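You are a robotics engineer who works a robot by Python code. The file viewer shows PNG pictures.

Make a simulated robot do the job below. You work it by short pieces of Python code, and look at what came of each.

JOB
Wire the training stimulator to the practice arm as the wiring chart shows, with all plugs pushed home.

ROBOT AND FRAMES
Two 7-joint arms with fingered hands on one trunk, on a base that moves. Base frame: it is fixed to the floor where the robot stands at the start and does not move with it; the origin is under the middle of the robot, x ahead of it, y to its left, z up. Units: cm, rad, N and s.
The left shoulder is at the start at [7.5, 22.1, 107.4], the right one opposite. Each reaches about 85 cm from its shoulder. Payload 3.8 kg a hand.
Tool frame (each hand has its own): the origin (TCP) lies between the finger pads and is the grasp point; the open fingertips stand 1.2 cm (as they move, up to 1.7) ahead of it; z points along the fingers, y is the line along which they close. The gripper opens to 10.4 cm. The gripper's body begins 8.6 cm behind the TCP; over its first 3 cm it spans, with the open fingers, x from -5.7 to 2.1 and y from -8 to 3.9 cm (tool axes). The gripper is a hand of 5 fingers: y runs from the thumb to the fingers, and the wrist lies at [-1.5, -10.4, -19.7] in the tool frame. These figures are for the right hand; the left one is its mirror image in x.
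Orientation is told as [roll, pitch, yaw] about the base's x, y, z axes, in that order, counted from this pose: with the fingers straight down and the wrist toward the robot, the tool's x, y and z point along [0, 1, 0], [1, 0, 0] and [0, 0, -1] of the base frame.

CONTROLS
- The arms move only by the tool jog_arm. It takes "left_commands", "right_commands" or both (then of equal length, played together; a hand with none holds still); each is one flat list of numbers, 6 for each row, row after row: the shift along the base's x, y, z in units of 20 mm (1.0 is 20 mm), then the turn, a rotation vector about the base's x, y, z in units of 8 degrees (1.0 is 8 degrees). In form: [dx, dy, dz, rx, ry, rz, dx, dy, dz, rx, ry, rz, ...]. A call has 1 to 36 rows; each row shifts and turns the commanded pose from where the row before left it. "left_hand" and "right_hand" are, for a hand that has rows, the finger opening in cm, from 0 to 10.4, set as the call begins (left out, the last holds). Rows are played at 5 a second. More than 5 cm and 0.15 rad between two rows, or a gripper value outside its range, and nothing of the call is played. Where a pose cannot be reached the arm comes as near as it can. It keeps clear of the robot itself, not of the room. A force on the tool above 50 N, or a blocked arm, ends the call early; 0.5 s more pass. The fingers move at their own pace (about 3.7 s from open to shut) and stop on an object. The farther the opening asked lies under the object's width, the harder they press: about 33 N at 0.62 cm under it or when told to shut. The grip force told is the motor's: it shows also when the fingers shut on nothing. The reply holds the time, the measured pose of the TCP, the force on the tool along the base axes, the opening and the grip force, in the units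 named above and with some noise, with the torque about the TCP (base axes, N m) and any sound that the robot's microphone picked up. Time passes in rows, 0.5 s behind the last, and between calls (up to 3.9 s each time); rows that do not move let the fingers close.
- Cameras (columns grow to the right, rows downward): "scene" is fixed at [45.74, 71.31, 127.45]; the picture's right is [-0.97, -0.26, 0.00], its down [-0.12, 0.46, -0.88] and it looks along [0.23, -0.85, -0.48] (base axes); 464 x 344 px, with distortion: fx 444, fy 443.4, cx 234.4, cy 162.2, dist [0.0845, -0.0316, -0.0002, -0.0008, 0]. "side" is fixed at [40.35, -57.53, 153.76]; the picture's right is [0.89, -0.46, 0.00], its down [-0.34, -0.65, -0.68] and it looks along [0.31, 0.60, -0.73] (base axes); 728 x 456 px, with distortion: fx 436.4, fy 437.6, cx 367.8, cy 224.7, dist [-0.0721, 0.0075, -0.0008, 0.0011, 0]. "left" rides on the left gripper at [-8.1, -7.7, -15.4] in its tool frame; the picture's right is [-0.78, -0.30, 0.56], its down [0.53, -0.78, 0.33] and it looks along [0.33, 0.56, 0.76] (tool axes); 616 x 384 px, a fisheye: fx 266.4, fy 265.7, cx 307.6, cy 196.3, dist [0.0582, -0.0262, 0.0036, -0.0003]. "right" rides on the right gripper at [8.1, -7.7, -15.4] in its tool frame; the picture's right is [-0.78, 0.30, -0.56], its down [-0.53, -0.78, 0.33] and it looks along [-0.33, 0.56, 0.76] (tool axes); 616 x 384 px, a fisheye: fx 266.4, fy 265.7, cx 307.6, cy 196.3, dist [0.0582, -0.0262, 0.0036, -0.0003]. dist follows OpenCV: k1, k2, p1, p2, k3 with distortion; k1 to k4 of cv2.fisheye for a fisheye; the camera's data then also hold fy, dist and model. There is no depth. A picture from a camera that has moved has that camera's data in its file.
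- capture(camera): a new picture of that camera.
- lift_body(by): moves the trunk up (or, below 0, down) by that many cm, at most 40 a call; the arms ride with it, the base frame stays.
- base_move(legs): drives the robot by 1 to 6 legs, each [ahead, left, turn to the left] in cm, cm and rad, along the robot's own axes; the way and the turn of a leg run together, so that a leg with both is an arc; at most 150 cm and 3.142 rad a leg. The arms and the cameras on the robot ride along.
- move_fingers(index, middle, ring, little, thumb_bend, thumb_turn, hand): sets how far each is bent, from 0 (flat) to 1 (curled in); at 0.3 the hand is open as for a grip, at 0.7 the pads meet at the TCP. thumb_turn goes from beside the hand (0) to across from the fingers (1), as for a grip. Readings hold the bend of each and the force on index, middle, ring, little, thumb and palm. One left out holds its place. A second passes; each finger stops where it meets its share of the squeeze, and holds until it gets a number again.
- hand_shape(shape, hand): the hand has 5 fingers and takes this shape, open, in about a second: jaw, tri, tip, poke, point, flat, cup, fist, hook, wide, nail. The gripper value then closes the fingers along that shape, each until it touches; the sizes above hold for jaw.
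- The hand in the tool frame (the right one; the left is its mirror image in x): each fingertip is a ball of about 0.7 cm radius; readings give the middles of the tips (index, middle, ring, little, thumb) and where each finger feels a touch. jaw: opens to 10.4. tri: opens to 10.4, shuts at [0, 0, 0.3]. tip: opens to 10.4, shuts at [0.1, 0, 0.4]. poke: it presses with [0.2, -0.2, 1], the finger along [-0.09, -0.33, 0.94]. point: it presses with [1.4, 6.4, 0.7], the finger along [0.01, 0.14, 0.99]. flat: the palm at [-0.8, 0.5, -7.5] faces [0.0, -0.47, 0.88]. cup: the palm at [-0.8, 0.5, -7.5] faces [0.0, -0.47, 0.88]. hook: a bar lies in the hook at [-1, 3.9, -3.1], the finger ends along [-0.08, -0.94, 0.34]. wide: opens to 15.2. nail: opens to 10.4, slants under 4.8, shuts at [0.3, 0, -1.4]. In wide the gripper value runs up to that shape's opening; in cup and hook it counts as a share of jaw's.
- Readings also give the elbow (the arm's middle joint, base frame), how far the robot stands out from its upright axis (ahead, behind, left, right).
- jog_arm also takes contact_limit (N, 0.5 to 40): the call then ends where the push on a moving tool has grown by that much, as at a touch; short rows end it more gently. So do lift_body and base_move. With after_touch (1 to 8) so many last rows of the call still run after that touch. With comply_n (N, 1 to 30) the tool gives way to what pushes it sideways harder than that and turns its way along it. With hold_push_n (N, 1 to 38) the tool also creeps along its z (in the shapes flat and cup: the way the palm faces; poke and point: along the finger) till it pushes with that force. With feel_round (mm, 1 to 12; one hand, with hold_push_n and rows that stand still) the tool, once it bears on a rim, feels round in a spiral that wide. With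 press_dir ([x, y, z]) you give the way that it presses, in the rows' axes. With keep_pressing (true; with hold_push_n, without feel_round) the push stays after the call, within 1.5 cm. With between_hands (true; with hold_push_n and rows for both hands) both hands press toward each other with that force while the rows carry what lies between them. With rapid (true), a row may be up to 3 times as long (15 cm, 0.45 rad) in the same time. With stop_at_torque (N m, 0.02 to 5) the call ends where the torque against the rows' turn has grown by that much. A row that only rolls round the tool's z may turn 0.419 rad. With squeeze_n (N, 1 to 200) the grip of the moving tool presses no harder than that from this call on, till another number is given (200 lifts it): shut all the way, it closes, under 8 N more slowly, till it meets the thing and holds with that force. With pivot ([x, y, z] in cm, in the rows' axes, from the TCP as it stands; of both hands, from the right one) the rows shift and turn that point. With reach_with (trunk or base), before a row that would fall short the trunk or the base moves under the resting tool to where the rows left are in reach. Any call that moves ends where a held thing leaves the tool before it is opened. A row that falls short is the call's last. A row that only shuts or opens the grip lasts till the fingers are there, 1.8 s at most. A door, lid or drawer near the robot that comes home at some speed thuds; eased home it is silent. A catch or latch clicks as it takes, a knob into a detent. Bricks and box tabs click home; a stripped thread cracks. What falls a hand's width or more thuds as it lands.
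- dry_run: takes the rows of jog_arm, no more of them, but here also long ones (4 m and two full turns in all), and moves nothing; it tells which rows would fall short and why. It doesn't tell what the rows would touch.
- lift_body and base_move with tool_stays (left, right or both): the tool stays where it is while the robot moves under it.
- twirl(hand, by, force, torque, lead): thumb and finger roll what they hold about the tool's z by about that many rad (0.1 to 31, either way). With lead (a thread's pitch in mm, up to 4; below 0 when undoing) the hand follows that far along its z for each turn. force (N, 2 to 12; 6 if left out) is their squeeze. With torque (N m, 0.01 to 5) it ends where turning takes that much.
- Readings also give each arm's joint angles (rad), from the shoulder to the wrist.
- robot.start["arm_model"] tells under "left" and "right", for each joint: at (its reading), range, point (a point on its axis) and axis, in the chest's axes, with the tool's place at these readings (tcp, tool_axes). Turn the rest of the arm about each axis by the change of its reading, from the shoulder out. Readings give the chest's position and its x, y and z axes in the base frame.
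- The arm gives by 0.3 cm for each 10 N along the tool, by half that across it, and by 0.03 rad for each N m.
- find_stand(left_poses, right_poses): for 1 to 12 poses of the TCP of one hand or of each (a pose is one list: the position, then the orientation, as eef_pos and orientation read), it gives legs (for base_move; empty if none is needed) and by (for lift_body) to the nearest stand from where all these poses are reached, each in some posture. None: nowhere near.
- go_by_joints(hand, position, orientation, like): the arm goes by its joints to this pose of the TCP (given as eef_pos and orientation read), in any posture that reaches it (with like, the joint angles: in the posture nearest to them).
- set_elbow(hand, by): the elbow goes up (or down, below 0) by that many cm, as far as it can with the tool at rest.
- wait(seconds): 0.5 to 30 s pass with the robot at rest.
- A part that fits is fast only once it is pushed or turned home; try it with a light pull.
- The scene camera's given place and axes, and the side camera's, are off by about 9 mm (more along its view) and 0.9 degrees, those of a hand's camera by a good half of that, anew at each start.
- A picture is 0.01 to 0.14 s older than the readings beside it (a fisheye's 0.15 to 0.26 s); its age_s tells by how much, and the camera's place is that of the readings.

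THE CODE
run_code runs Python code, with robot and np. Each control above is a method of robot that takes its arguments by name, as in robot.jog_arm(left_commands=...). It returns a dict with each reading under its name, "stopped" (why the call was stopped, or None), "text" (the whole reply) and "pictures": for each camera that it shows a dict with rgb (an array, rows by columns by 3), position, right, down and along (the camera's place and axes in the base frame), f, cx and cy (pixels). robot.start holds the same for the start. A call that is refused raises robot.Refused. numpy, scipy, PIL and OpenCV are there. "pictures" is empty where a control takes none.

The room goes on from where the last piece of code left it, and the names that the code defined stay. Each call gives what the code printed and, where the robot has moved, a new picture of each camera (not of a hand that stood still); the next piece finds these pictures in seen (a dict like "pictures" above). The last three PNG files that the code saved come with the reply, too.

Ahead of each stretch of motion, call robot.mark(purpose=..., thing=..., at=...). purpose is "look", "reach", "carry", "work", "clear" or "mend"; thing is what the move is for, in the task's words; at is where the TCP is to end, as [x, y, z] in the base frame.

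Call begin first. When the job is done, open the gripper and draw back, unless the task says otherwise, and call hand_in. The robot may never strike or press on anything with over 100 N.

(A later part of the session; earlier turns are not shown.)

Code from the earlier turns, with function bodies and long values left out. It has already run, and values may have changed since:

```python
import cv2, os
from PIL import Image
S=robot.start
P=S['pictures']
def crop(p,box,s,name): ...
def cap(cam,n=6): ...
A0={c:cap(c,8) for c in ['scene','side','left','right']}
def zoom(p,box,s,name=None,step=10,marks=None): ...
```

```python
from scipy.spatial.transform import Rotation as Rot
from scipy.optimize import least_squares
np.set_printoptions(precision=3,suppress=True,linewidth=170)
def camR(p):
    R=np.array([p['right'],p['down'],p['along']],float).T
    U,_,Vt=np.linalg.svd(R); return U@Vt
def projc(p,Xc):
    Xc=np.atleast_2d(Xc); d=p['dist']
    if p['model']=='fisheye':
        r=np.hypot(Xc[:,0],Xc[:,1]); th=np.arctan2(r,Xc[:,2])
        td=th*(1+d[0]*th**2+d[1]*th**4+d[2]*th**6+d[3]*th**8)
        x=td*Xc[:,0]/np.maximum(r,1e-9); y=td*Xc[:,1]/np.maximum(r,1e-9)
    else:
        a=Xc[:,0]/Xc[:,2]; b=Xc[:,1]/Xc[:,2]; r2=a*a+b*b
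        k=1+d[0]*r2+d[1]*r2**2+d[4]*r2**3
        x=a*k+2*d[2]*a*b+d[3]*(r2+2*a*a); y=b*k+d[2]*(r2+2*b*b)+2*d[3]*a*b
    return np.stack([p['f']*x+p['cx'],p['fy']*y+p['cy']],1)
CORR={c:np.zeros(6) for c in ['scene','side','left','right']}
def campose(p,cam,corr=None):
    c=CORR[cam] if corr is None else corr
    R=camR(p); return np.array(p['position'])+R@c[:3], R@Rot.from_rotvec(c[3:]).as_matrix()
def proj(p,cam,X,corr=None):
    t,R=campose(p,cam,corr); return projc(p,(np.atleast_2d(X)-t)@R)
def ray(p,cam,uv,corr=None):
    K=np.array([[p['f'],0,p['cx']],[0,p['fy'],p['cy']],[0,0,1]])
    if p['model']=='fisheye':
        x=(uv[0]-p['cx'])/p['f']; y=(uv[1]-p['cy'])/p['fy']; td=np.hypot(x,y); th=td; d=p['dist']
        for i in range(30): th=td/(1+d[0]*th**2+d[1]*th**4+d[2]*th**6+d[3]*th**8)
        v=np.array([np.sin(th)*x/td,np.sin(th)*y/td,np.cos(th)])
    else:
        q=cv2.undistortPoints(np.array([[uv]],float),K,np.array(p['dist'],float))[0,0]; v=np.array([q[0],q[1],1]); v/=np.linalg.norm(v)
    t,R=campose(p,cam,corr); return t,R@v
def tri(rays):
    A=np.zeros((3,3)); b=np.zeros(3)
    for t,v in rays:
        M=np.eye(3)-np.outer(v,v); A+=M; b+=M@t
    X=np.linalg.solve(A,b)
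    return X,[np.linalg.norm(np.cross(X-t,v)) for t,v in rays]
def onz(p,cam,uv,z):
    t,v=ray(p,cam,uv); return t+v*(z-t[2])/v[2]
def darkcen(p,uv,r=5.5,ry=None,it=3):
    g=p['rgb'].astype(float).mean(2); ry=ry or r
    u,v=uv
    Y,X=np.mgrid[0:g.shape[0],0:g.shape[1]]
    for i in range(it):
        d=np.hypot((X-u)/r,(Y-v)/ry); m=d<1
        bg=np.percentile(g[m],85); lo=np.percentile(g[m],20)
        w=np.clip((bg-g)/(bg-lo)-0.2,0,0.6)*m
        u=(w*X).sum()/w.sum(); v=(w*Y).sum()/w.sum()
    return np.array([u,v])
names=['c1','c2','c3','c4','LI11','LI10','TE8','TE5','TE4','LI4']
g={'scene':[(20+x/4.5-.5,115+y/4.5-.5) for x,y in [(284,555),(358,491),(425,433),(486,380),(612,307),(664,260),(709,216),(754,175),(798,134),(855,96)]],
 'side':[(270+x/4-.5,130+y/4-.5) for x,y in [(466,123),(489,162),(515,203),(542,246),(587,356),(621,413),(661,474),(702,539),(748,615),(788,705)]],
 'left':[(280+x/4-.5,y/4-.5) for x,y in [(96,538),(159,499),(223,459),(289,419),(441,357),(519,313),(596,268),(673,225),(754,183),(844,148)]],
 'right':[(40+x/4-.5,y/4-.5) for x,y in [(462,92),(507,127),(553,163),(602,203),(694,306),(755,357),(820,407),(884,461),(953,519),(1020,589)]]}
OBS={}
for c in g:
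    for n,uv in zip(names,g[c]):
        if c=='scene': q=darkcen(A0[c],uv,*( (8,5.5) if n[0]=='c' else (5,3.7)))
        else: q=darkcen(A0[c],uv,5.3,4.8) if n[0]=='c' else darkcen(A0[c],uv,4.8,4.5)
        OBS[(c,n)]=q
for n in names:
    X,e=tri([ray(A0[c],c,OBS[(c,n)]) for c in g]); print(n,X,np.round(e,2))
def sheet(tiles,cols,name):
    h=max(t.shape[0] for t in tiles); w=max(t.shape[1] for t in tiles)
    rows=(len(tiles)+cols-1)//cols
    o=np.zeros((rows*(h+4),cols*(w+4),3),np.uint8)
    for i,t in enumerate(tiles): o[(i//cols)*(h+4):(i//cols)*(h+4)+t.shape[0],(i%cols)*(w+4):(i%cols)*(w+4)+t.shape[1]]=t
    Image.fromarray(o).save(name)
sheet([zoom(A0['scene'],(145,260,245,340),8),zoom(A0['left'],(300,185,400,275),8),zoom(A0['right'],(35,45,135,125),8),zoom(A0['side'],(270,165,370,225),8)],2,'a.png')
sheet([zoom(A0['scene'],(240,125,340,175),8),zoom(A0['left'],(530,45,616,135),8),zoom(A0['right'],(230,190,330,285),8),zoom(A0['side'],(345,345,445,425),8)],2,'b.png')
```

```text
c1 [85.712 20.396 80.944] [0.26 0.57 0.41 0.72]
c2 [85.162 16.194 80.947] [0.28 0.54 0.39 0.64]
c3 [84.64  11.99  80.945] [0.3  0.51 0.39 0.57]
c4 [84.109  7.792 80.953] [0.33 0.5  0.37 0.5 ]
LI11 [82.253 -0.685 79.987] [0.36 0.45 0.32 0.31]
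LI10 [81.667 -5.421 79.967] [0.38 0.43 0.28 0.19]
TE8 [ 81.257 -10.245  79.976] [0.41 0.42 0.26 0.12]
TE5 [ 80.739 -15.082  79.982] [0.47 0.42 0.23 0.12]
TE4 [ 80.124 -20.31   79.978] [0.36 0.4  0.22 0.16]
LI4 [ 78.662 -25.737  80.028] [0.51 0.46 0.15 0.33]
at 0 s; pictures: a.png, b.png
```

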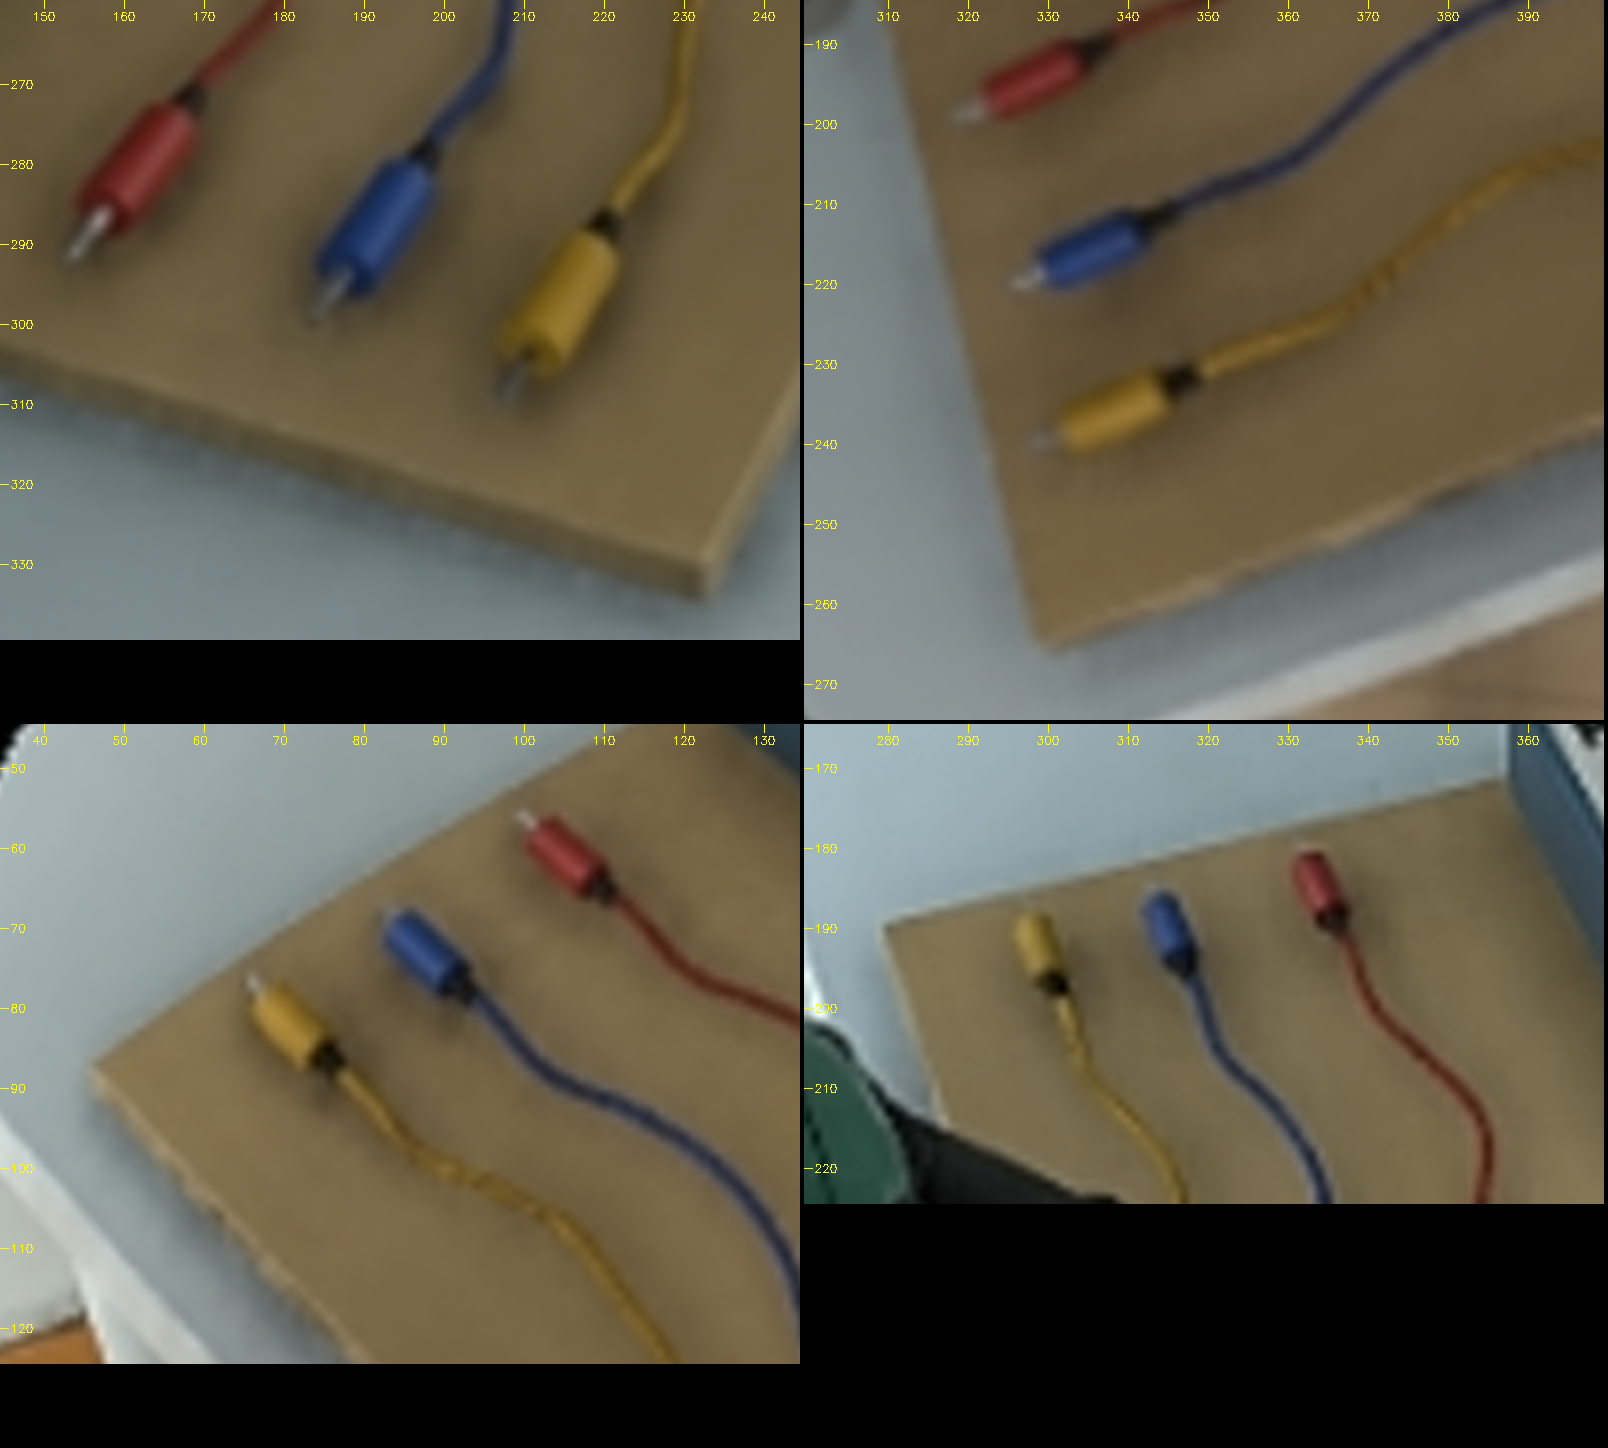

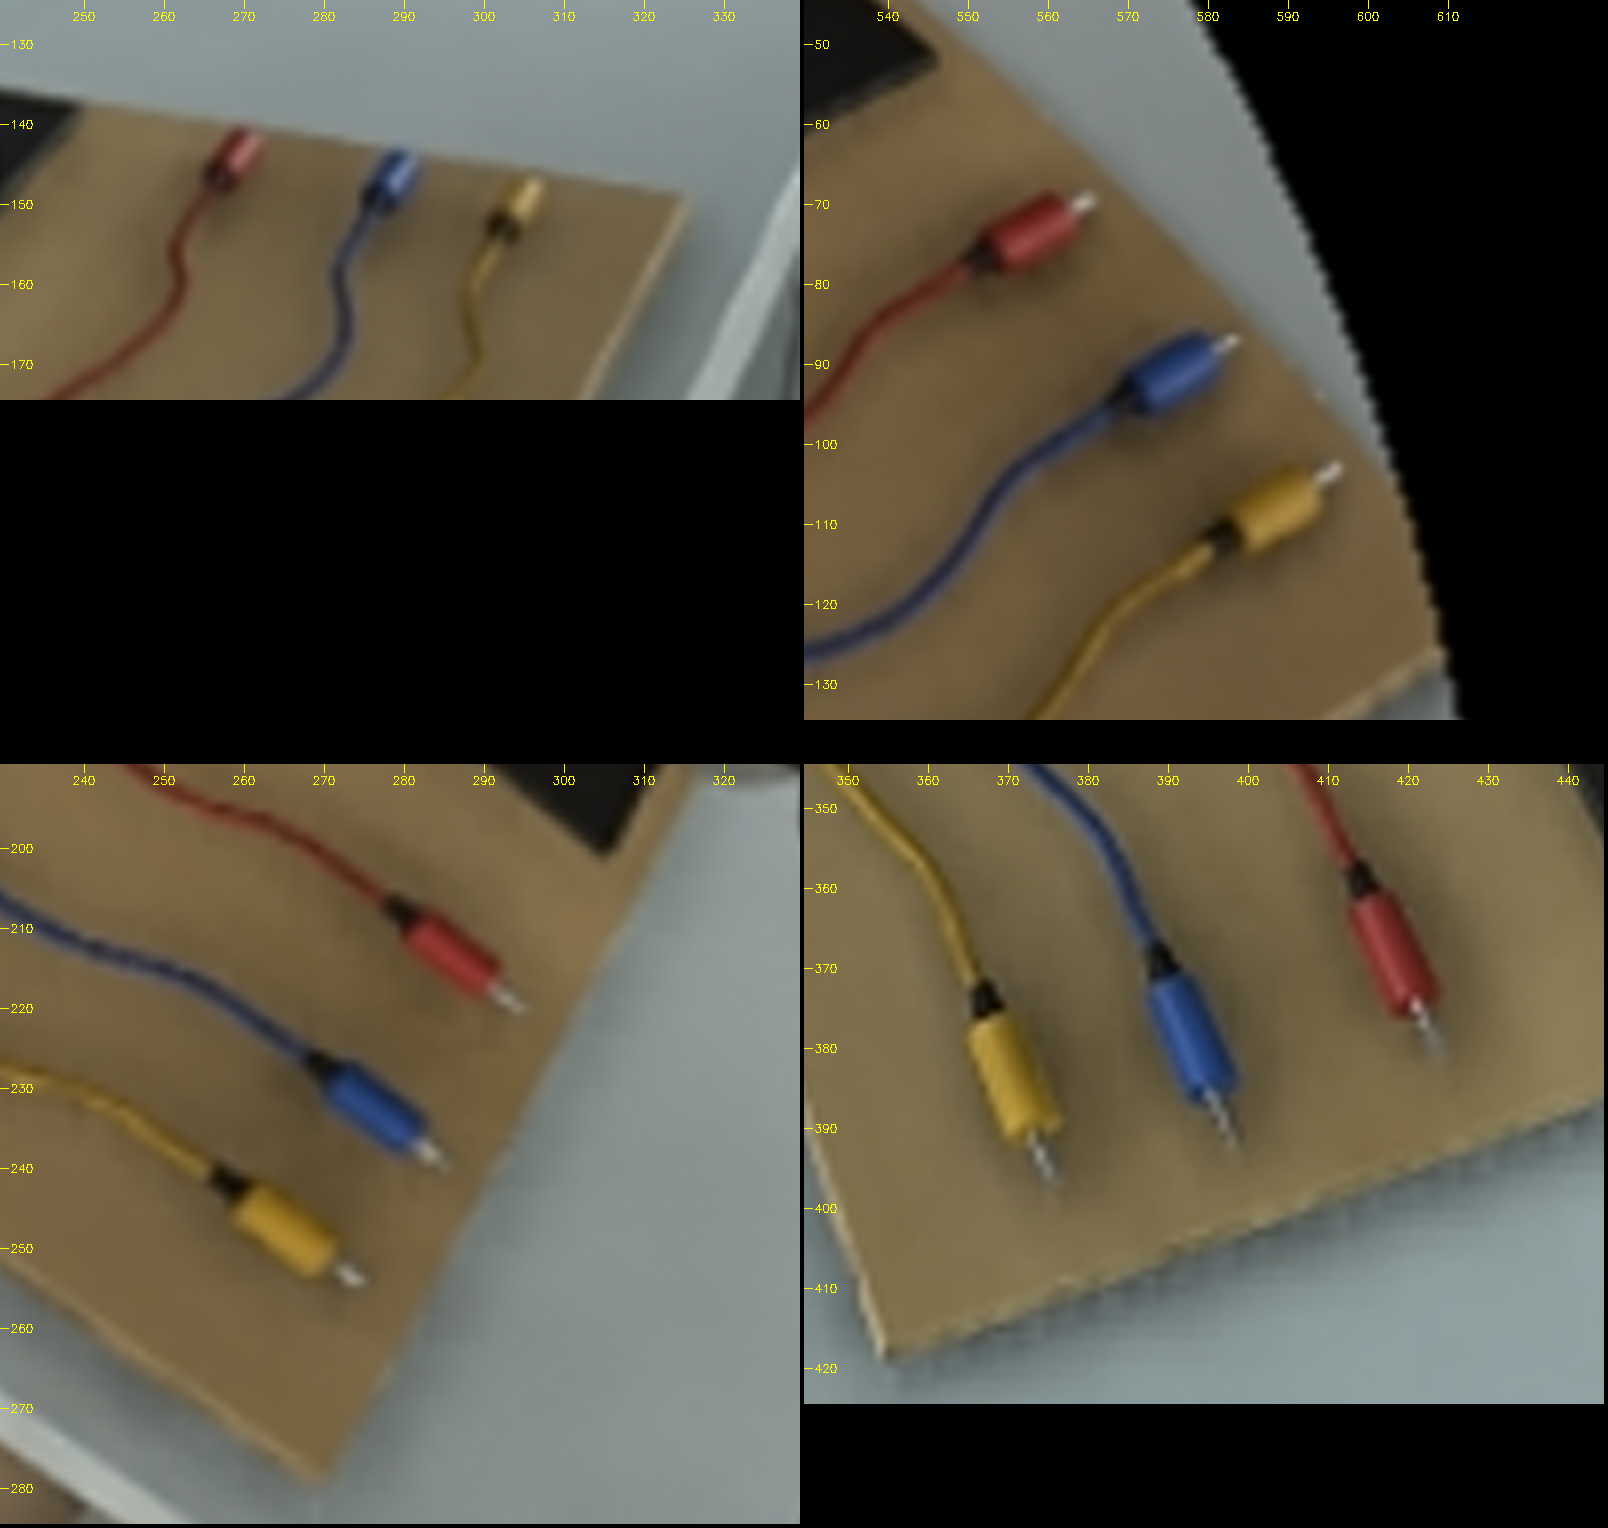

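```python
def addm(cam,org,off,d,s=8):
    for n,(X,Y) in d.items(): OBS[(cam,n)]=np.array([org[0]+(X-off[0]+.5)/s-.5,org[1]+(Y-off[1]+.5)/s-.5])
addm('scene',(145,260),(0,0),dict(rL=(137,167),bL=(376,228),yL=(558,301),rLt=(70,260),bLt=(317,316),yLt=(503,398),kL=(705,568)))
addm('left',(300,185),(804,0),dict(rL=(1034,80),bL=(1090,250),yL=(1114,410),rLt=(955,119),bLt=(1013,286),yLt=(1032,444),kL=(1042,647)))
addm('right',(35,45),(0,724),dict(rL=(565,857),bL=(426,951),yL=(290,1027),rLt=(519,813),bLt=(384,908),yLt=(249,977),kL=(92,1073)))
addm('side',(270,165),(804,724),dict(rL=(1319,884),bL=(1168,927),yL=(1040,949),kL=(882,929)))
addm('scene',(240,125),(0,0),dict(rR=(236,157),bR=(393,179),yR=(518,205),kR=(686,197)))
addm('left',(530,45),(804,0),dict(rR=(1030,231),bR=(1175,372),yR=(1275,509),rRt=(1096,199),bRt=(1239,337),yRt=(1341,467)))
addm('right',(230,190),(0,764),dict(rR=(452,954),bR=(376,1108),yR=(286,1229),rRt=(524,1009),bRt=(448,1166),yRt=(364,1283),kR=(325,1473)))
addm('side',(345,345),(804,764),dict(rR=(1394,954),bR=(1193,1040),yR=(1015,1076),rRt=(1440,1052),bRt=(1236,1143),yRt=(1054,1182),kR=(885,1355)))
VIEWS={c:(c,A0[c]) for c in A0}
PTS={}
def bundle(verbose=True):
    pn=sorted({n for (v,n) in OBS}); pn=[n for n in pn if sum((v,n) in OBS for v in VIEWS)>=2]
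    cams=['scene','side','left','right']; hv=[v for v in VIEWS if VIEWS[v][0] in('left','right')]
    X0=[PTS[n] if n in PTS else tri([ray(VIEWS[v][1],VIEWS[v][0],OBS[(v,n)]) for v in VIEWS if (v,n) in OBS])[0] for n in pn]
    x0=np.concatenate([CORR[c] for c in cams]+[np.zeros(6*len(hv))]+X0)
    o=24+6*len(hv)
    def res(x,det=False):
        r=[];X=x[o:].reshape(-1,3);D={}
        for i,c in enumerate(cams):
            s=np.array([.55,.55,.9,.01,.01,.01]) if i<2 else np.array([.3,.3,.45,.0055,.0055,.0055])
            r.append(x[6*i:6*i+6]/s)
        for j,v in enumerate(hv): r.append(x[24+6*j:30+6*j]/np.array([.04,.04,.04,.001,.001,.001]))
        for v,(c,p) in VIEWS.items():
            idx=[i for i,n in enumerate(pn) if (v,n) in OBS]
            if not idx: continue
            cc=x[6*cams.index(c):6*cams.index(c)+6].copy()
            if v in hv: cc+=x[24+6*hv.index(v):30+6*hv.index(v)]
            e=proj(p,c,X[idx],cc)-np.array([OBS[(v,pn[i])] for i in idx])
            sg=np.array([0.2 if pn[i] in names else 0.5 for i in idx])[:,None]
            r.append((e/sg).ravel()); D[v]={pn[i]:e[k] for k,i in enumerate(idx)}
        for grp,sg in [(names[:4],.02),(names[4:],.02),(['rL','bL','yL','rR','bR','yR'],.04),(['kL','kR'],.05)]:
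            z=np.array([X[pn.index(n),2] for n in grp]); r.append((z-z.mean())/sg)
        for n,(val,sg) in PRI.items(): r.append((X[pn.index(n)]-val)/sg)
        return D if det else np.concatenate(r)
    s=least_squares(res,x0,loss='soft_l1',f_scale=2)
    for i,c in enumerate(cams): CORR[c]=s.x[6*i:6*i+6]
    cov=np.linalg.inv(s.jac.T@s.jac); sd=np.sqrt(np.diag(cov))
    for i,n in enumerate(pn): PTS[n]=s.x[o+3*i:o+3*i+3]
    D=res(s.x,True)
    if verbose:
        for c in cams: print(c,CORR[c][:3],np.degrees(CORR[c][3:]))
        for i,n in enumerate(pn): print(n,PTS[n],sd[o+3*i:o+3*i+3])
    for v in D: 
        w=max(D[v],key=lambda n:np.linalg.norm(D[v][n]))
        print(v,'rms %.2f'%np.sqrt(np.mean([e@e for e in D[v].values()])),'worst',w,D[v][w])
PRI={}
bundle()
sheet([zoom(A0['side'],(150,40,290,160),6),zoom(A0['side'],(170,170,330,300),5.5),zoom(A0['scene'],(245,0,400,135),5.5),zoom(A0['right'],(250,130,470,370),3)],2,'a.png')
```

```text
scene [ 0.34  -0.008  0.237] [ 0.401 -0.146  0.244]
side [-0.088  0.112 -1.197] [-0.107 -0.269 -0.106]
left [-0.118  0.075 -0.497] [-0.041 -0.026 -0.1  ]
right [-0.094 -0.185  1.186] [-0.059 -0.144  0.598]
LI10 [81.339 -5.677 80.414] [0.435 0.272 0.453]
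LI11 [81.934 -0.972 80.419] [0.438 0.271 0.453]
LI4 [ 78.376 -25.875  80.416] [0.428 0.336 0.453]
TE4 [ 79.788 -20.474  80.412] [0.433 0.312 0.453]
TE5 [ 80.419 -15.279  80.414] [0.433 0.293 0.453]
TE8 [ 80.932 -10.472  80.414] [0.434 0.28  0.453]
bL [65.746 22.359 77.226] [0.363 0.32  0.46 ]
bLt [66.121 24.66  77.08 ] [0.368 0.334 0.466]
bR [ 58.879 -31.068  77.226] [0.347 0.355 0.461]
bRt [ 58.576 -33.587  77.086] [0.353 0.371 0.479]
c1 [85.398 19.998 81.386] [0.463 0.327 0.449]
c2 [84.843 15.816 81.387] [0.457 0.309 0.449]
c3 [84.318 11.633 81.385] [0.453 0.294 0.449]
c4 [83.785  7.456 81.388] [0.448 0.283 0.449]
kL [57.616 27.756 76.234] [0.338 0.345 0.466]
kR [ 49.737 -33.874  76.238] [0.332 0.373 0.469]
rL [70.903 21.956 77.221] [0.39  0.323 0.461]
rLt [71.286 24.437 77.045] [0.393 0.338 0.47 ]
rR [ 64.047 -31.42   77.227] [0.37  0.361 0.461]
rRt [ 63.742 -33.94   77.178] [0.373 0.377 0.482]
yL [61.665 23.358 77.232] [0.346 0.323 0.46 ]
yLt [62.036 25.755 77.143] [0.351 0.337 0.463]
yR [ 54.791 -30.033  77.239] [0.333 0.347 0.461]
yRt [ 54.478 -32.546  77.282] [0.338 0.362 0.476]
scene rms 0.22 worst kR [0.287 0.408]
side rms 0.23 worst kR [ 0.539 -0.576]
left rms 0.13 worst yLt [-0.224  0.173]
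right rms 0.26 worst kR [0.153 0.765]
at 0 s; pictures: a.png
```

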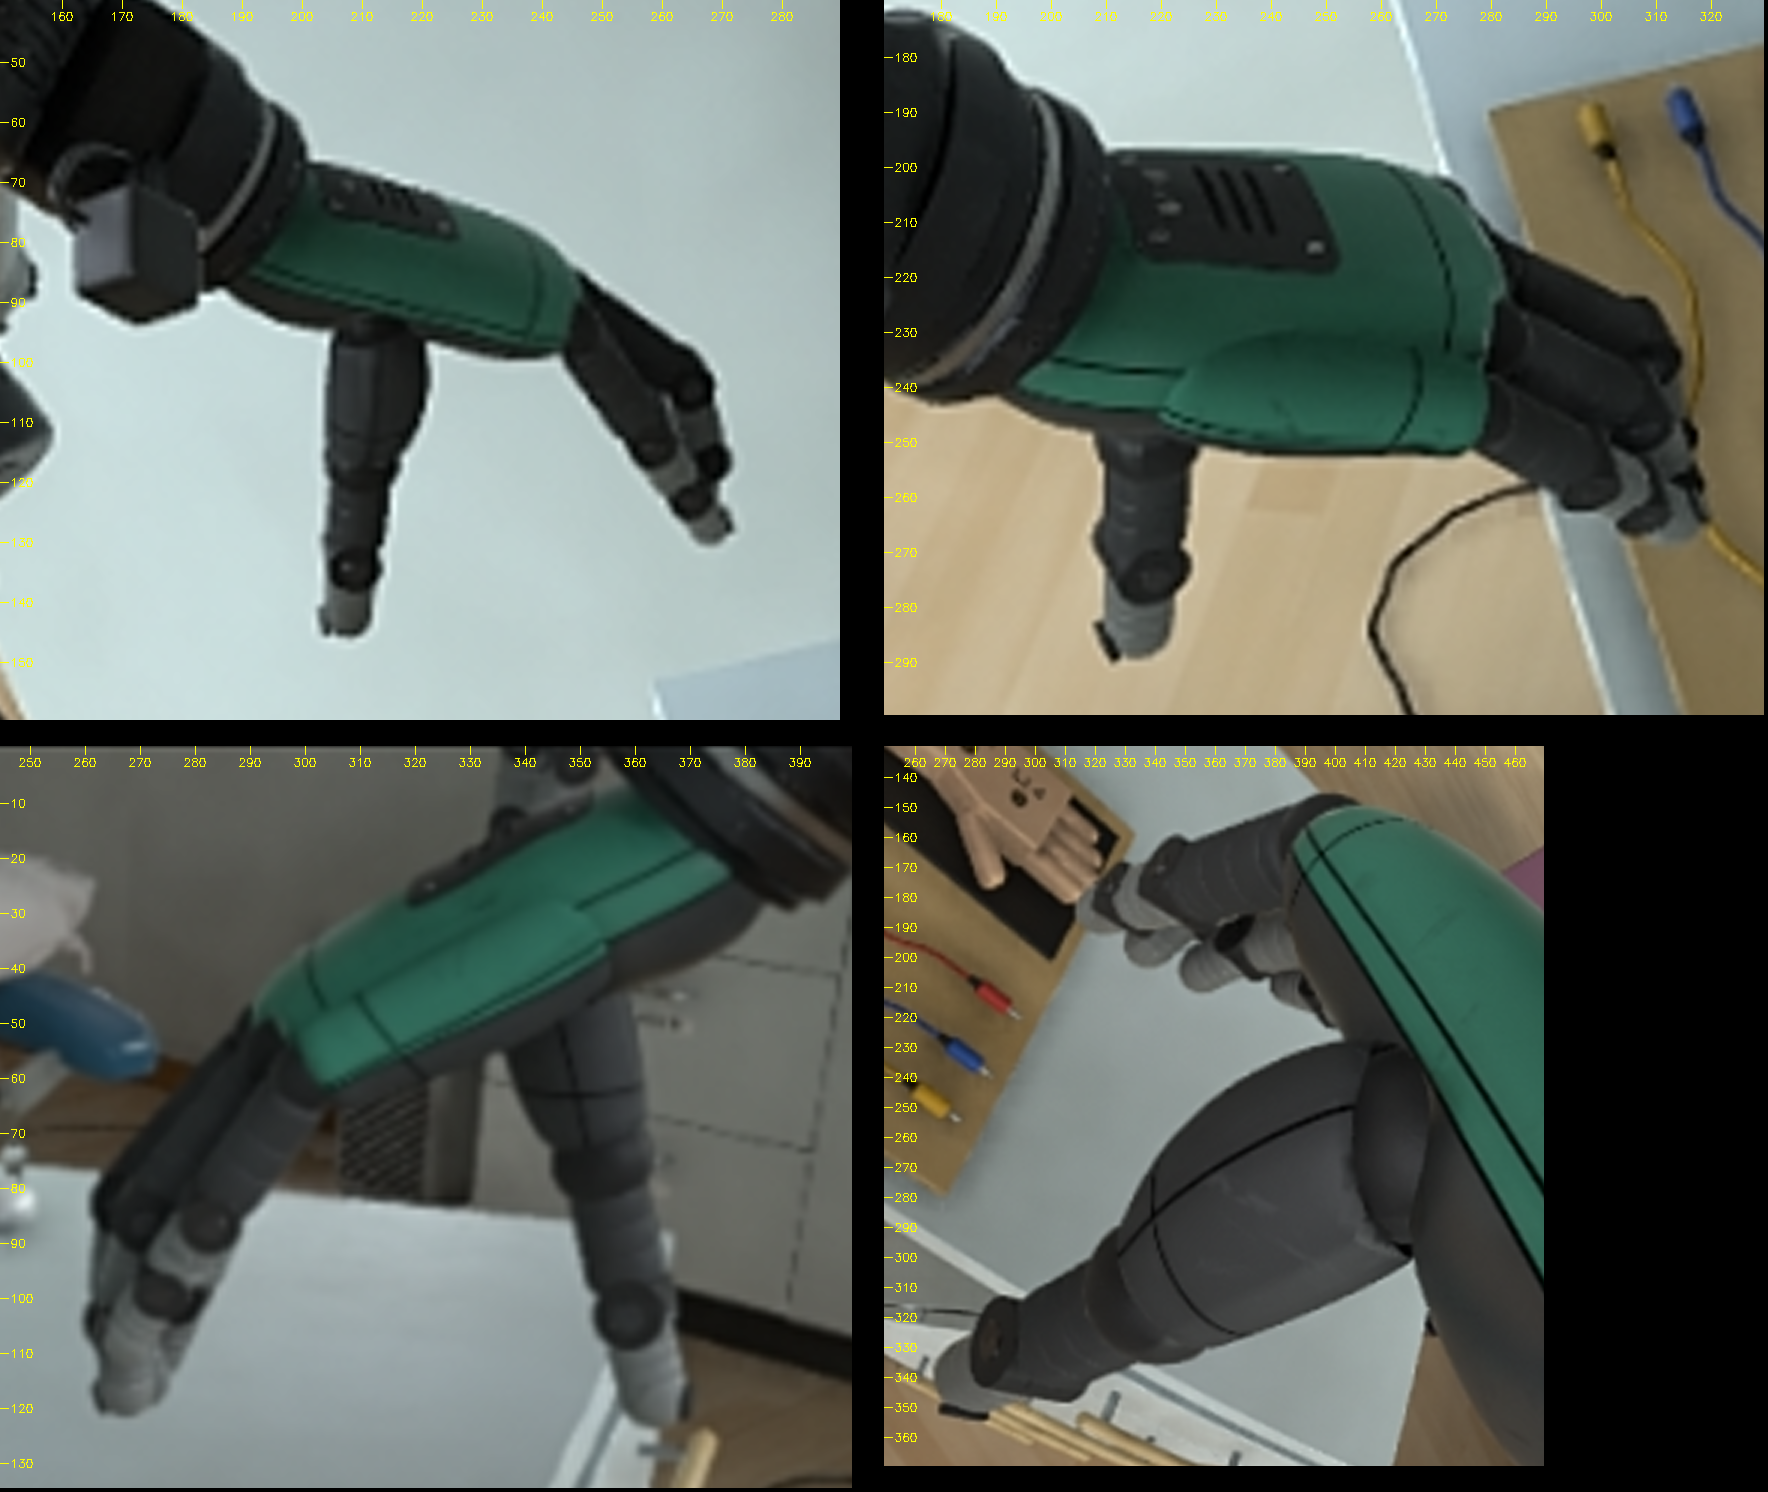

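```python
for uv in [(259,153),(300,290),(350,450)]: print('table edge',onz(A0['side'],'side',uv,75.3))
for uv in [(205,365),(190,358),(235,440)]: print('base',onz(A0['side'],'side',uv,25),onz(A0['side'],'side',uv,35))
for uv in [(75,295),(110,320),(152,360),(40,285)]: print('base R',onz(A0['right'],'right',uv,20),onz(A0['right'],'right',uv,30))
for uv in [(565,305),(520,332),(462,362),(592,315)]: print('base L',onz(A0['left'],'left',uv,20),onz(A0['left'],'left',uv,30))
print('leg',onz(A0['right'],'right',(77,182),0),'drawer',onz(A0['right'],'right',(224,316),0),onz(A0['scene'],'scene',(325,321),0))
print('chart',tri([ray(A0['side'],'side',(448,177)),ray(A0['right'],'right',(206.5,32.5)),ray(A0['left'],'left',(322,93))]),tri([ray(A0['side'],'side',(538,300)),ray(A0['right'],'right',(315,123)),ray(A0['left'],'left',(455.5,17))]),tri([ray(A0['side'],'side',(647,194)),ray(A0['right'],'right',(390,46)),ray(A0['scene'],'scene',(94,39))]))
for uv in [(140,318),(175,362)]:
    t,v=ray(A0['side'],'side',uv); print('knee',[t+v*(y-t[1])/v[1] for y in (0,8,15)])
R0=np.array([[0,1,0],[1,0,0],[0,0,-1]],float).T
def o2R(o): return Rot.from_euler('xyz',o).as_matrix()@R0
def R2o(R): return Rot.from_matrix(R@R0.T).as_euler('xyz')
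AM=S['arm_model']
def fk(h,q,full=False):
    m=AM[h]; R=np.eye(3); t=np.zeros(3); pts=[]; axs=[]
    for i in range(7):
        p=np.array(m['point'][i]); a=np.array(m['axis'][i]); a=a/np.linalg.norm(a)
        pts.append(R@p+t); axs.append(R@a)
        Ri=cv2.Rodrigues(a*(q[i]-m['at'][i]))[0]
        t=R@(p-Ri@p)+t; R=R@Ri
    P=R@np.array(m['tcp'])+t; T=R@np.array(m['tool_axes']).T
    return (P,T,np.array(pts),np.array(axs)) if full else (P,T)
CP=np.array(S['chest position']); CR=np.array(S['chest axes']).T
for h in ['left','right']:
    P_,T_,pts,_=fk(h,S[h+'_joint angles'],True); print(CP+CR@P_,CR@T_); print(CP+pts@CR.T)
zoom(A0['side'],(0,200,300,456),4,'a.png',20)
```

```text
table edge [57.824 46.759 75.3  ]
table edge [51.171 -3.644 75.3  ]
table edge [ 46.667 -38.03   75.3  ]
base [20.874 18.106 25.   ] [22.339 12.21  35.   ]
base [17.052 22.638 25.   ] [18.813 16.392 35.   ]
base [22.998 -8.221 25.   ] [ 24.299 -12.085  35.   ]
base R [23.506  8.319 20.   ] [24.732  6.199 30.   ]
base R [22.456 -6.77  20.   ] [23.781 -7.452 30.   ]
base R [ 16.245 -25.939  20.   ] [ 18.162 -24.794  30.   ]
base R [18.906 21.675 20.   ] [20.569 18.283 30.   ]
base L [ 20.621 -20.103  20.   ] [ 22.664 -17.428  30.   ]
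base L [21.374 -2.065 20.   ] [23.343 -1.17  30.   ]
base L [21.37  19.983 20.   ] [23.339 18.703 30.   ]
base L [ 11.406 -27.617  20.   ] [ 14.359 -24.201  30.   ]
leg [62.485 39.338  0.   ] drawer [ 44.138 -50.179   0.   ] [ 44.686 -49.577   0.   ]
chart (array([100.702,  12.149,  75.512]), [np.float64(0.052557075469442695), np.float64(0.1671826746395349), np.float64(0.1280173319588012)]) (array([ 95.614, -29.644,  75.344]), [np.float64(0.04971873759839238), np.float64(0.14219308637738082), np.float64(0.09697473901517732)]) (array([110.327, -31.35 , 101.8  ]), [np.float64(0.16649625186924086), np.float64(0.6304598568436092), np.float64(0.5565096877031273)])
knee [array([19.908,  0.   , 81.638]), array([17.169,  8.   , 71.629]), array([14.773, 15.   , 62.87 ])]
knee [array([20.23 ,  0.   , 62.127]), array([17.536,  8.   , 49.439]), array([15.179, 15.   , 38.338])]
[ 49.263  15.15  105.558] [[-0.002  1.    -0.002]
 [ 1.     0.002  0.   ]
 [ 0.    -0.002 -1.   ]]
[[  7.381  15.2   107.427]
 [  7.381  22.1   107.427]
 [ 13.788  27.789 105.616]
 [ 30.531  39.666 103.292]
 [ 35.074  32.962 110.602]
 [ 38.86   16.632 125.307]
 [ 42.159  16.635 120.904]]
[ 43.166 -21.846 110.407] [[ 0.     1.    -0.001]
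 [ 1.    -0.     0.   ]
 [ 0.    -0.001 -1.   ]]
[[  7.381 -15.22  107.427]
 [  7.381 -22.12  107.427]
 [  7.492 -29.68  111.857]
 [ 10.109 -46.391 123.712]
 [ 18.296 -40.08  127.19 ]
 [ 32.746 -23.35  130.137]
 [ 36.05  -23.349 125.746]]
at 0 s; pictures: a.png
```

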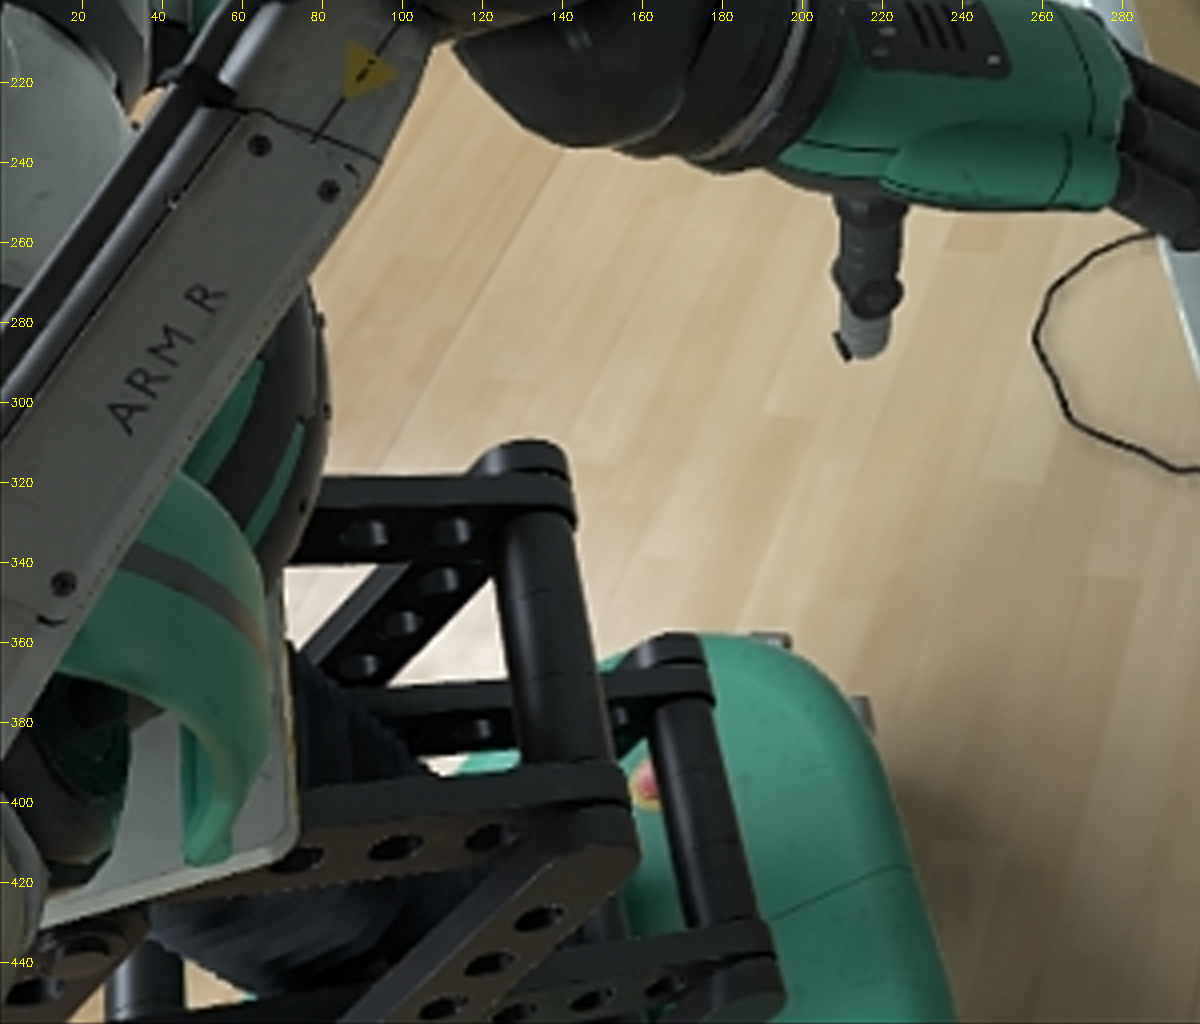

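```python
UP=np.array([0,0,1.])
def unit(v): v=np.array(v,float); return v/np.linalg.norm(v)
def toolR(h,p,u,a):
    p=unit(p); u=unit(np.array(u,float)-p*(np.array(u,float)@p)); a=np.radians(a)
    z=p*np.sin(a)-u*np.cos(a); x=p*np.cos(a)+u*np.sin(a)
    if h=='left': x=-x
    return np.array([x,np.cross(z,x),z]).T
def hd(deg): return np.array([np.cos(np.radians(deg)),np.sin(np.radians(deg)),0])
def ik(h,P,T,q0,cp,cr,it=60,center=0.0):
    rg=np.array(AM[h]['range']); q=np.array(q0,float); Pc=cr.T@(P-cp); Tc=cr.T@T
    mid=rg.mean(1); half=(rg[:,1]-rg[:,0])/2
    for k in range(it):
        p,t,pts,ax=fk(h,q,True)
        e=np.concatenate([(Pc-p)/30,Rot.from_matrix(Tc@t.T).as_rotvec()])
        if np.linalg.norm(e)<1e-3 and (center==0 or k>8): break
        J=np.vstack([np.cross(ax,p-pts).T/30,ax.T])
        Ji=J.T@np.linalg.inv(J@J.T+1e-3*np.eye(6)); dq=Ji@e
        if center and k<it-10: dq+=(np.eye(7)-Ji@J)@(-center*((q-mid)/half)**7)
        n=np.abs(dq).max(); q=np.clip(q+dq*min(1,0.4/max(n,1e-9)),rg[:,0],rg[:,1])
    return q,np.linalg.norm(e),np.min(np.minimum(q-rg[:,0],rg[:,1]-q)),cp+cr@pts[3]
def interp(P0,T0,P1,T1,n):
    rv=Rot.from_matrix(T1@T0.T).as_rotvec()
    return [(P0+(P1-P0)*s,Rot.from_rotvec(rv*s).as_matrix()@T0) for s in np.arange(1,n+1)/n]
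def chain(h,poses,cp,cr,q=None,pr=True):
    q=np.array(S[h+'_joint angles'] if q is None else q); P,T=fk(h,q); P=cp+cr@P; T=cr@T
    for nm,P1,T1 in poses:
        we=0;wm=9
        for Pi,Ti in interp(P,T,P1,T1,12):
            q,e,m,el=ik(h,Pi,Ti,q,cp,cr,30,0.05); we=max(we,e); wm=min(wm,m)
        P,T=P1,T1
        if pr: print('  ',nm,q.round(2),'err %.3f marg %.2f/%.2f'%(we,m,wm),'elbow',el.round(0))
pR=hd(-97.3); pL=hd(81.5)
for bx,by,dz in [(20,0,0),(20,-8,0),(22,-5,8)]:
  print(bx,by,dz)
  for hdg in (180,210):
    ps=[]
    for pl,so in [('bR','LI11'),('rR','TE8'),('yR','TE5')]:
        ps+=[(pl,PTS[pl],toolR('left',pR,UP,35)),(so,PTS[so]+UP*2,toolR('left',-UP,hd(hdg),35))]
    chain('left',ps,CP+[bx,by,dz],CR); print()
```

```text
20 0 0
   bR [ 1.23 -0.12 -1.58  1.58  0.29 -1.14  1.91] err 0.000 marg 0.28/0.09 elbow [51. 16. 92.]
   LI11 [ 1.86  0.61 -2.    1.81  0.24 -0.42  0.31] err 0.000 marg 0.56/0.35 elbow [ 53.  37. 108.]
   rR [ 1.1  -0.16 -1.38  1.43  0.26 -1.07  1.65] err 0.000 marg 0.24/0.24 elbow [49. 15. 90.]
   TE8 [ 1.73  0.36 -1.84  1.68  0.33 -0.58  0.2 ] err 0.000 marg 0.72/0.29 elbow [ 56.  30. 105.]
   yR [ 0.87 -0.12 -1.4   1.71  0.03 -1.27  1.67] err 0.000 marg 0.28/0.28 elbow [45. 16. 85.]
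   TE5 [ 1.65  0.23 -1.76  1.57  0.36 -0.64  0.12] err 0.000 marg 0.63/0.31 elbow [ 56.  26. 103.]

   bR [ 1.23 -0.12 -1.58  1.58  0.29 -1.14  1.91] err 0.000 marg 0.28/0.09 elbow [51. 16. 92.]
   LI11 [ 1.79  0.38 -1.91  1.77  0.29 -1.09  0.55] err 0.000 marg 0.65/0.32 elbow [ 56.  30. 106.]
   rR [ 1.14 -0.15 -1.41  1.43  0.28 -1.06  1.69] err 0.000 marg 0.25/0.25 elbow [50. 15. 90.]
   TE8 [ 1.69  0.1  -1.81  1.55  0.31 -1.18  0.49] err 0.000 marg 0.50/0.27 elbow [ 56.  22. 103.]
   yR [ 0.98 -0.11 -1.47  1.71  0.1  -1.27  1.77] err 0.000 marg 0.30/0.30 elbow [47. 16. 87.]
   TE5 [ 1.63 -0.05 -1.76  1.39  0.3  -1.2   0.44] err 0.000 marg 0.35/0.30 elbow [ 56.  18. 102.]

20 -8 0
   bR [ 1.16  0.15 -1.53  1.88  0.26 -1.17  1.85] err 0.000 marg 0.55/0.09 elbow [51. 16. 90.]
   LI11 [ 1.85  0.85 -1.99  1.88  0.32 -0.29  0.11] err 0.000 marg 0.57/0.51 elbow [ 49.  34. 107.]
   rR [ 1.04  0.11 -1.34  1.73  0.28 -1.11  1.61] err 0.000 marg 0.51/0.51 elbow [49. 14. 88.]
   TE8 [ 1.69  0.62 -1.81  1.83  0.35 -0.5   0.07] err 0.000 marg 0.69/0.55 elbow [ 53.  29. 104.]
   yR [ 0.8   0.14 -1.35  2.    0.05 -1.3   1.61] err 0.000 marg 0.51/0.51 elbow [44. 15. 83.]
   TE5 [ 1.61  0.49 -1.71  1.77  0.36 -0.6   0.02] err 0.000 marg 0.75/0.52 elbow [ 54.  25. 102.]

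   bR [ 1.16  0.15 -1.53  1.88  0.26 -1.17  1.85] err 0.000 marg 0.55/0.09 elbow [51. 16. 90.]
   LI11 [ 1.72  0.66 -1.85  1.92  0.21 -1.    0.45] err 0.000 marg 0.60/0.57 elbow [ 52.  30. 105.]
   rR [ 1.08  0.12 -1.37  1.73  0.3  -1.1   1.65] err 0.000 marg 0.52/0.52 elbow [50. 15. 89.]
   TE8 [ 1.66  0.37 -1.78  1.77  0.24 -1.15  0.45] err 0.000 marg 0.74/0.54 elbow [ 55.  22. 103.]
   yR [ 0.92  0.16 -1.43  2.    0.1  -1.29  1.72] err 0.000 marg 0.51/0.51 elbow [46. 16. 85.]
   TE5 [ 1.62  0.23 -1.74  1.66  0.24 -1.2   0.43] err 0.000 marg 0.63/0.53 elbow [ 56.  18. 102.]

22 -5 8
   bR [ 1.    0.05 -1.6   1.66  0.06 -1.05  1.9 ] err 0.000 marg 0.45/0.10 elbow [50. 16. 94.]
   LI11 [ 1.64  0.74 -1.98  1.8  -0.15 -0.36  0.47] err 0.000 marg 0.59/0.51 elbow [ 52.  35. 110.]
   rR [ 0.86  0.   -1.36  1.52  0.08 -0.96  1.61] err 0.000 marg 0.40/0.40 elbow [47. 14. 92.]
   TE8 [ 1.52  0.5  -1.85  1.72  0.02 -0.53  0.3 ] err 0.000 marg 0.72/0.45 elbow [ 55.  29. 107.]
   yR [ 0.59  0.06 -1.36  1.78 -0.17 -1.11  1.58] err 0.000 marg 0.46/0.46 elbow [40. 16. 88.]
   TE5 [ 1.43  0.38 -1.75  1.64  0.07 -0.6   0.18] err 0.000 marg 0.78/0.48 elbow [ 56.  25. 105.]

   bR [ 1.    0.05 -1.6   1.66  0.06 -1.05  1.9 ] err 0.000 marg 0.45/0.10 elbow [50. 16. 94.]
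   LI11 [ 1.57  0.52 -1.92  1.81  0.02 -1.05  0.6 ] err 0.000 marg 0.64/0.49 elbow [ 55.  29. 108.]
   rR [ 0.88  0.01 -1.38  1.52  0.09 -0.96  1.63] err 0.000 marg 0.41/0.41 elbow [48. 14. 93.]
   TE8 [ 1.45  0.26 -1.8   1.63  0.04 -1.16  0.51] err 0.000 marg 0.66/0.43 elbow [ 56.  22. 105.]
   yR [ 0.67  0.07 -1.42  1.78 -0.13 -1.12  1.67] err 0.000 marg 0.47/0.47 elbow [42. 16. 89.]
   TE5 [ 1.37  0.11 -1.71  1.5   0.01 -1.19  0.44] err 0.000 marg 0.52/0.47 elbow [ 56.  18. 103.]
at 0 s; pictures: none, as the robot has not moved
```

```python
for bx,by,dz in [(21,-5,0)]:
  for hdg in (180,160):
    ps=[]
    for pl,so in [('yL','c4'),('bL','c2'),('rL','c1')]:
        ps+=[(pl,PTS[pl],toolR('right',pL,UP,35)),(so,PTS[so]+UP*2,toolR('right',-UP,hd(hdg),35))]
    chain('right',ps,CP+[bx,by,dz],CR); print()
robot.mark(purpose='reach',thing='red lead, plug for the practice arm',at=[64.0,-31.4,77.5])
r=robot.hand_shape(shape='tip',hand='left'); print(r['text'])
B={c:cap(c,3) for c in ['side','scene','left']}
sheet([zoom(B['side'],(150,40,290,160),6),zoom(B['scene'],(245,0,400,135),5.5),zoom(B['left'],(150,130,370,370),3)],2,'a.png')
```

```text
yL [-1.15  2.57  1.21  2.13  0.48 -1.49  2.84] err 1.460 marg 0.00/0.00 elbow [ 54. -41. 111.]
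   c4 [-1.15  2.57  1.15  1.7   0.29 -0.56  0.42] err 1.380 marg 0.00/0.00 elbow [ 54. -41. 111.]
   bL [-1.15  2.57  1.2   2.03  0.48 -1.35  2.75] err 1.370 marg 0.00/0.00 elbow [ 54. -41. 111.]
   c2 [-1.15  2.57  1.21  1.63  0.32 -0.68  0.44] err 1.343 marg 0.00/0.00 elbow [ 54. -41. 111.]
   rL [-1.15  2.57  1.19  1.9   0.5  -1.2   2.66] err 1.340 marg 0.00/0.00 elbow [ 54. -41. 111.]
   c1 [-1.15  2.57  1.23  1.61  0.33 -0.74  0.45] err 1.358 marg 0.00/0.00 elbow [ 54. -41. 111.]

   yL [-1.15  2.57  1.21  2.13  0.48 -1.49  2.84] err 1.460 marg 0.00/0.00 elbow [ 54. -41. 111.]
   c4 [-1.15  2.57  1.2   1.75  0.34 -1.04  0.6 ] err 1.389 marg 0.00/0.00 elbow [ 54. -41. 111.]
   bL [-1.15  2.57  1.2   2.03  0.48 -1.35  2.75] err 1.370 marg 0.00/0.00 elbow [ 54. -41. 111.]
   c2 [-1.15  2.57  1.25  1.69  0.37 -1.18  0.63] err 1.395 marg 0.00/0.00 elbow [ 54. -41. 111.]
   rL [-1.15  2.57  1.19  1.9   0.5  -1.2   2.66] err 1.399 marg 0.00/0.00 elbow [ 54. -41. 111.]
   c1 [-1.15  2.57  1.26  1.67  0.38 -1.25  0.66] err 1.610 marg 0.00/0.00 elbow [ 54. -41. 111.]

time: 0.9
left_eef_pos: [49.36, 15.14, 105.56]
left_orientation: [0.001, 0.0, 0.001]
left_contact_force: [-0.4, 0.3, 0.9]
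left_wrist_torque: [0.01, 0.0, 0.02]
left_opening: 10.33
left_finger_force: 0.0
left_shape: tip
left_bend: [0.31, 0.9, 0.93, 0.92, 0.3, 0.97]
left_finger forces: [0.0, 0.1, 0.1, 0.0, 0.0, 0.0]
left_fingertips: [[-0.11, 5.85, 0.2], [0.87, -0.39, -4.19], [2.43, -0.79, -5.25], [3.8, -0.76, -5.56], [0.02, -5.94, 0.22]]
left_joint angles: [1.525, 0.707, -0.677, 2.08, 1.044, -2.011, 0.944]
left_elbow: [30.59, 39.43, 103.29]
right_eef_pos: [43.22, -21.78, 110.41]
right_orientation: [0.0, 0.0, 0.001]
right_contact_force: [-0.1, 0.0, 0.0]
right_wrist_torque: [0.01, 0.05, 0.01]
right_opening: 10.35
right_finger_force: 0.2
right_shape: jaw
right_bend: [0.3, 0.3, 0.3, 0.3, 0.3, 0.97]
right_finger forces: [0.0, 0.0, 0.1, 0.1, 0.0, 0.0]
right_fingertips: [[0.55, 5.74, 0.27], [-1.03, 5.91, 0.39], [-2.85, 5.91, 0.02], [-4.27, 5.68, -1.83], [0.05, -5.92, 0.21]]
right_joint angles: [0.204, 2.101, 0.667, 2.18, 1.873, -1.283, 0.899]
right_elbow: [10.07, -46.43, 123.51]
trunk travel left (down, up): [-16.0, 29.6]
robot x, y, heading: [0.32, 0.29, 0.001]
stands out: [56.1, 31.6, 47.4, 54.2]
chest position: [3.51, -0.01, 108.31]
chest axes: [[0.9738, 0.0, -0.2273], [0.0, 1.0, 0.0], [0.2273, 0.0, 0.9738]]
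at 1 s; pictures: scene, side, a.png
```

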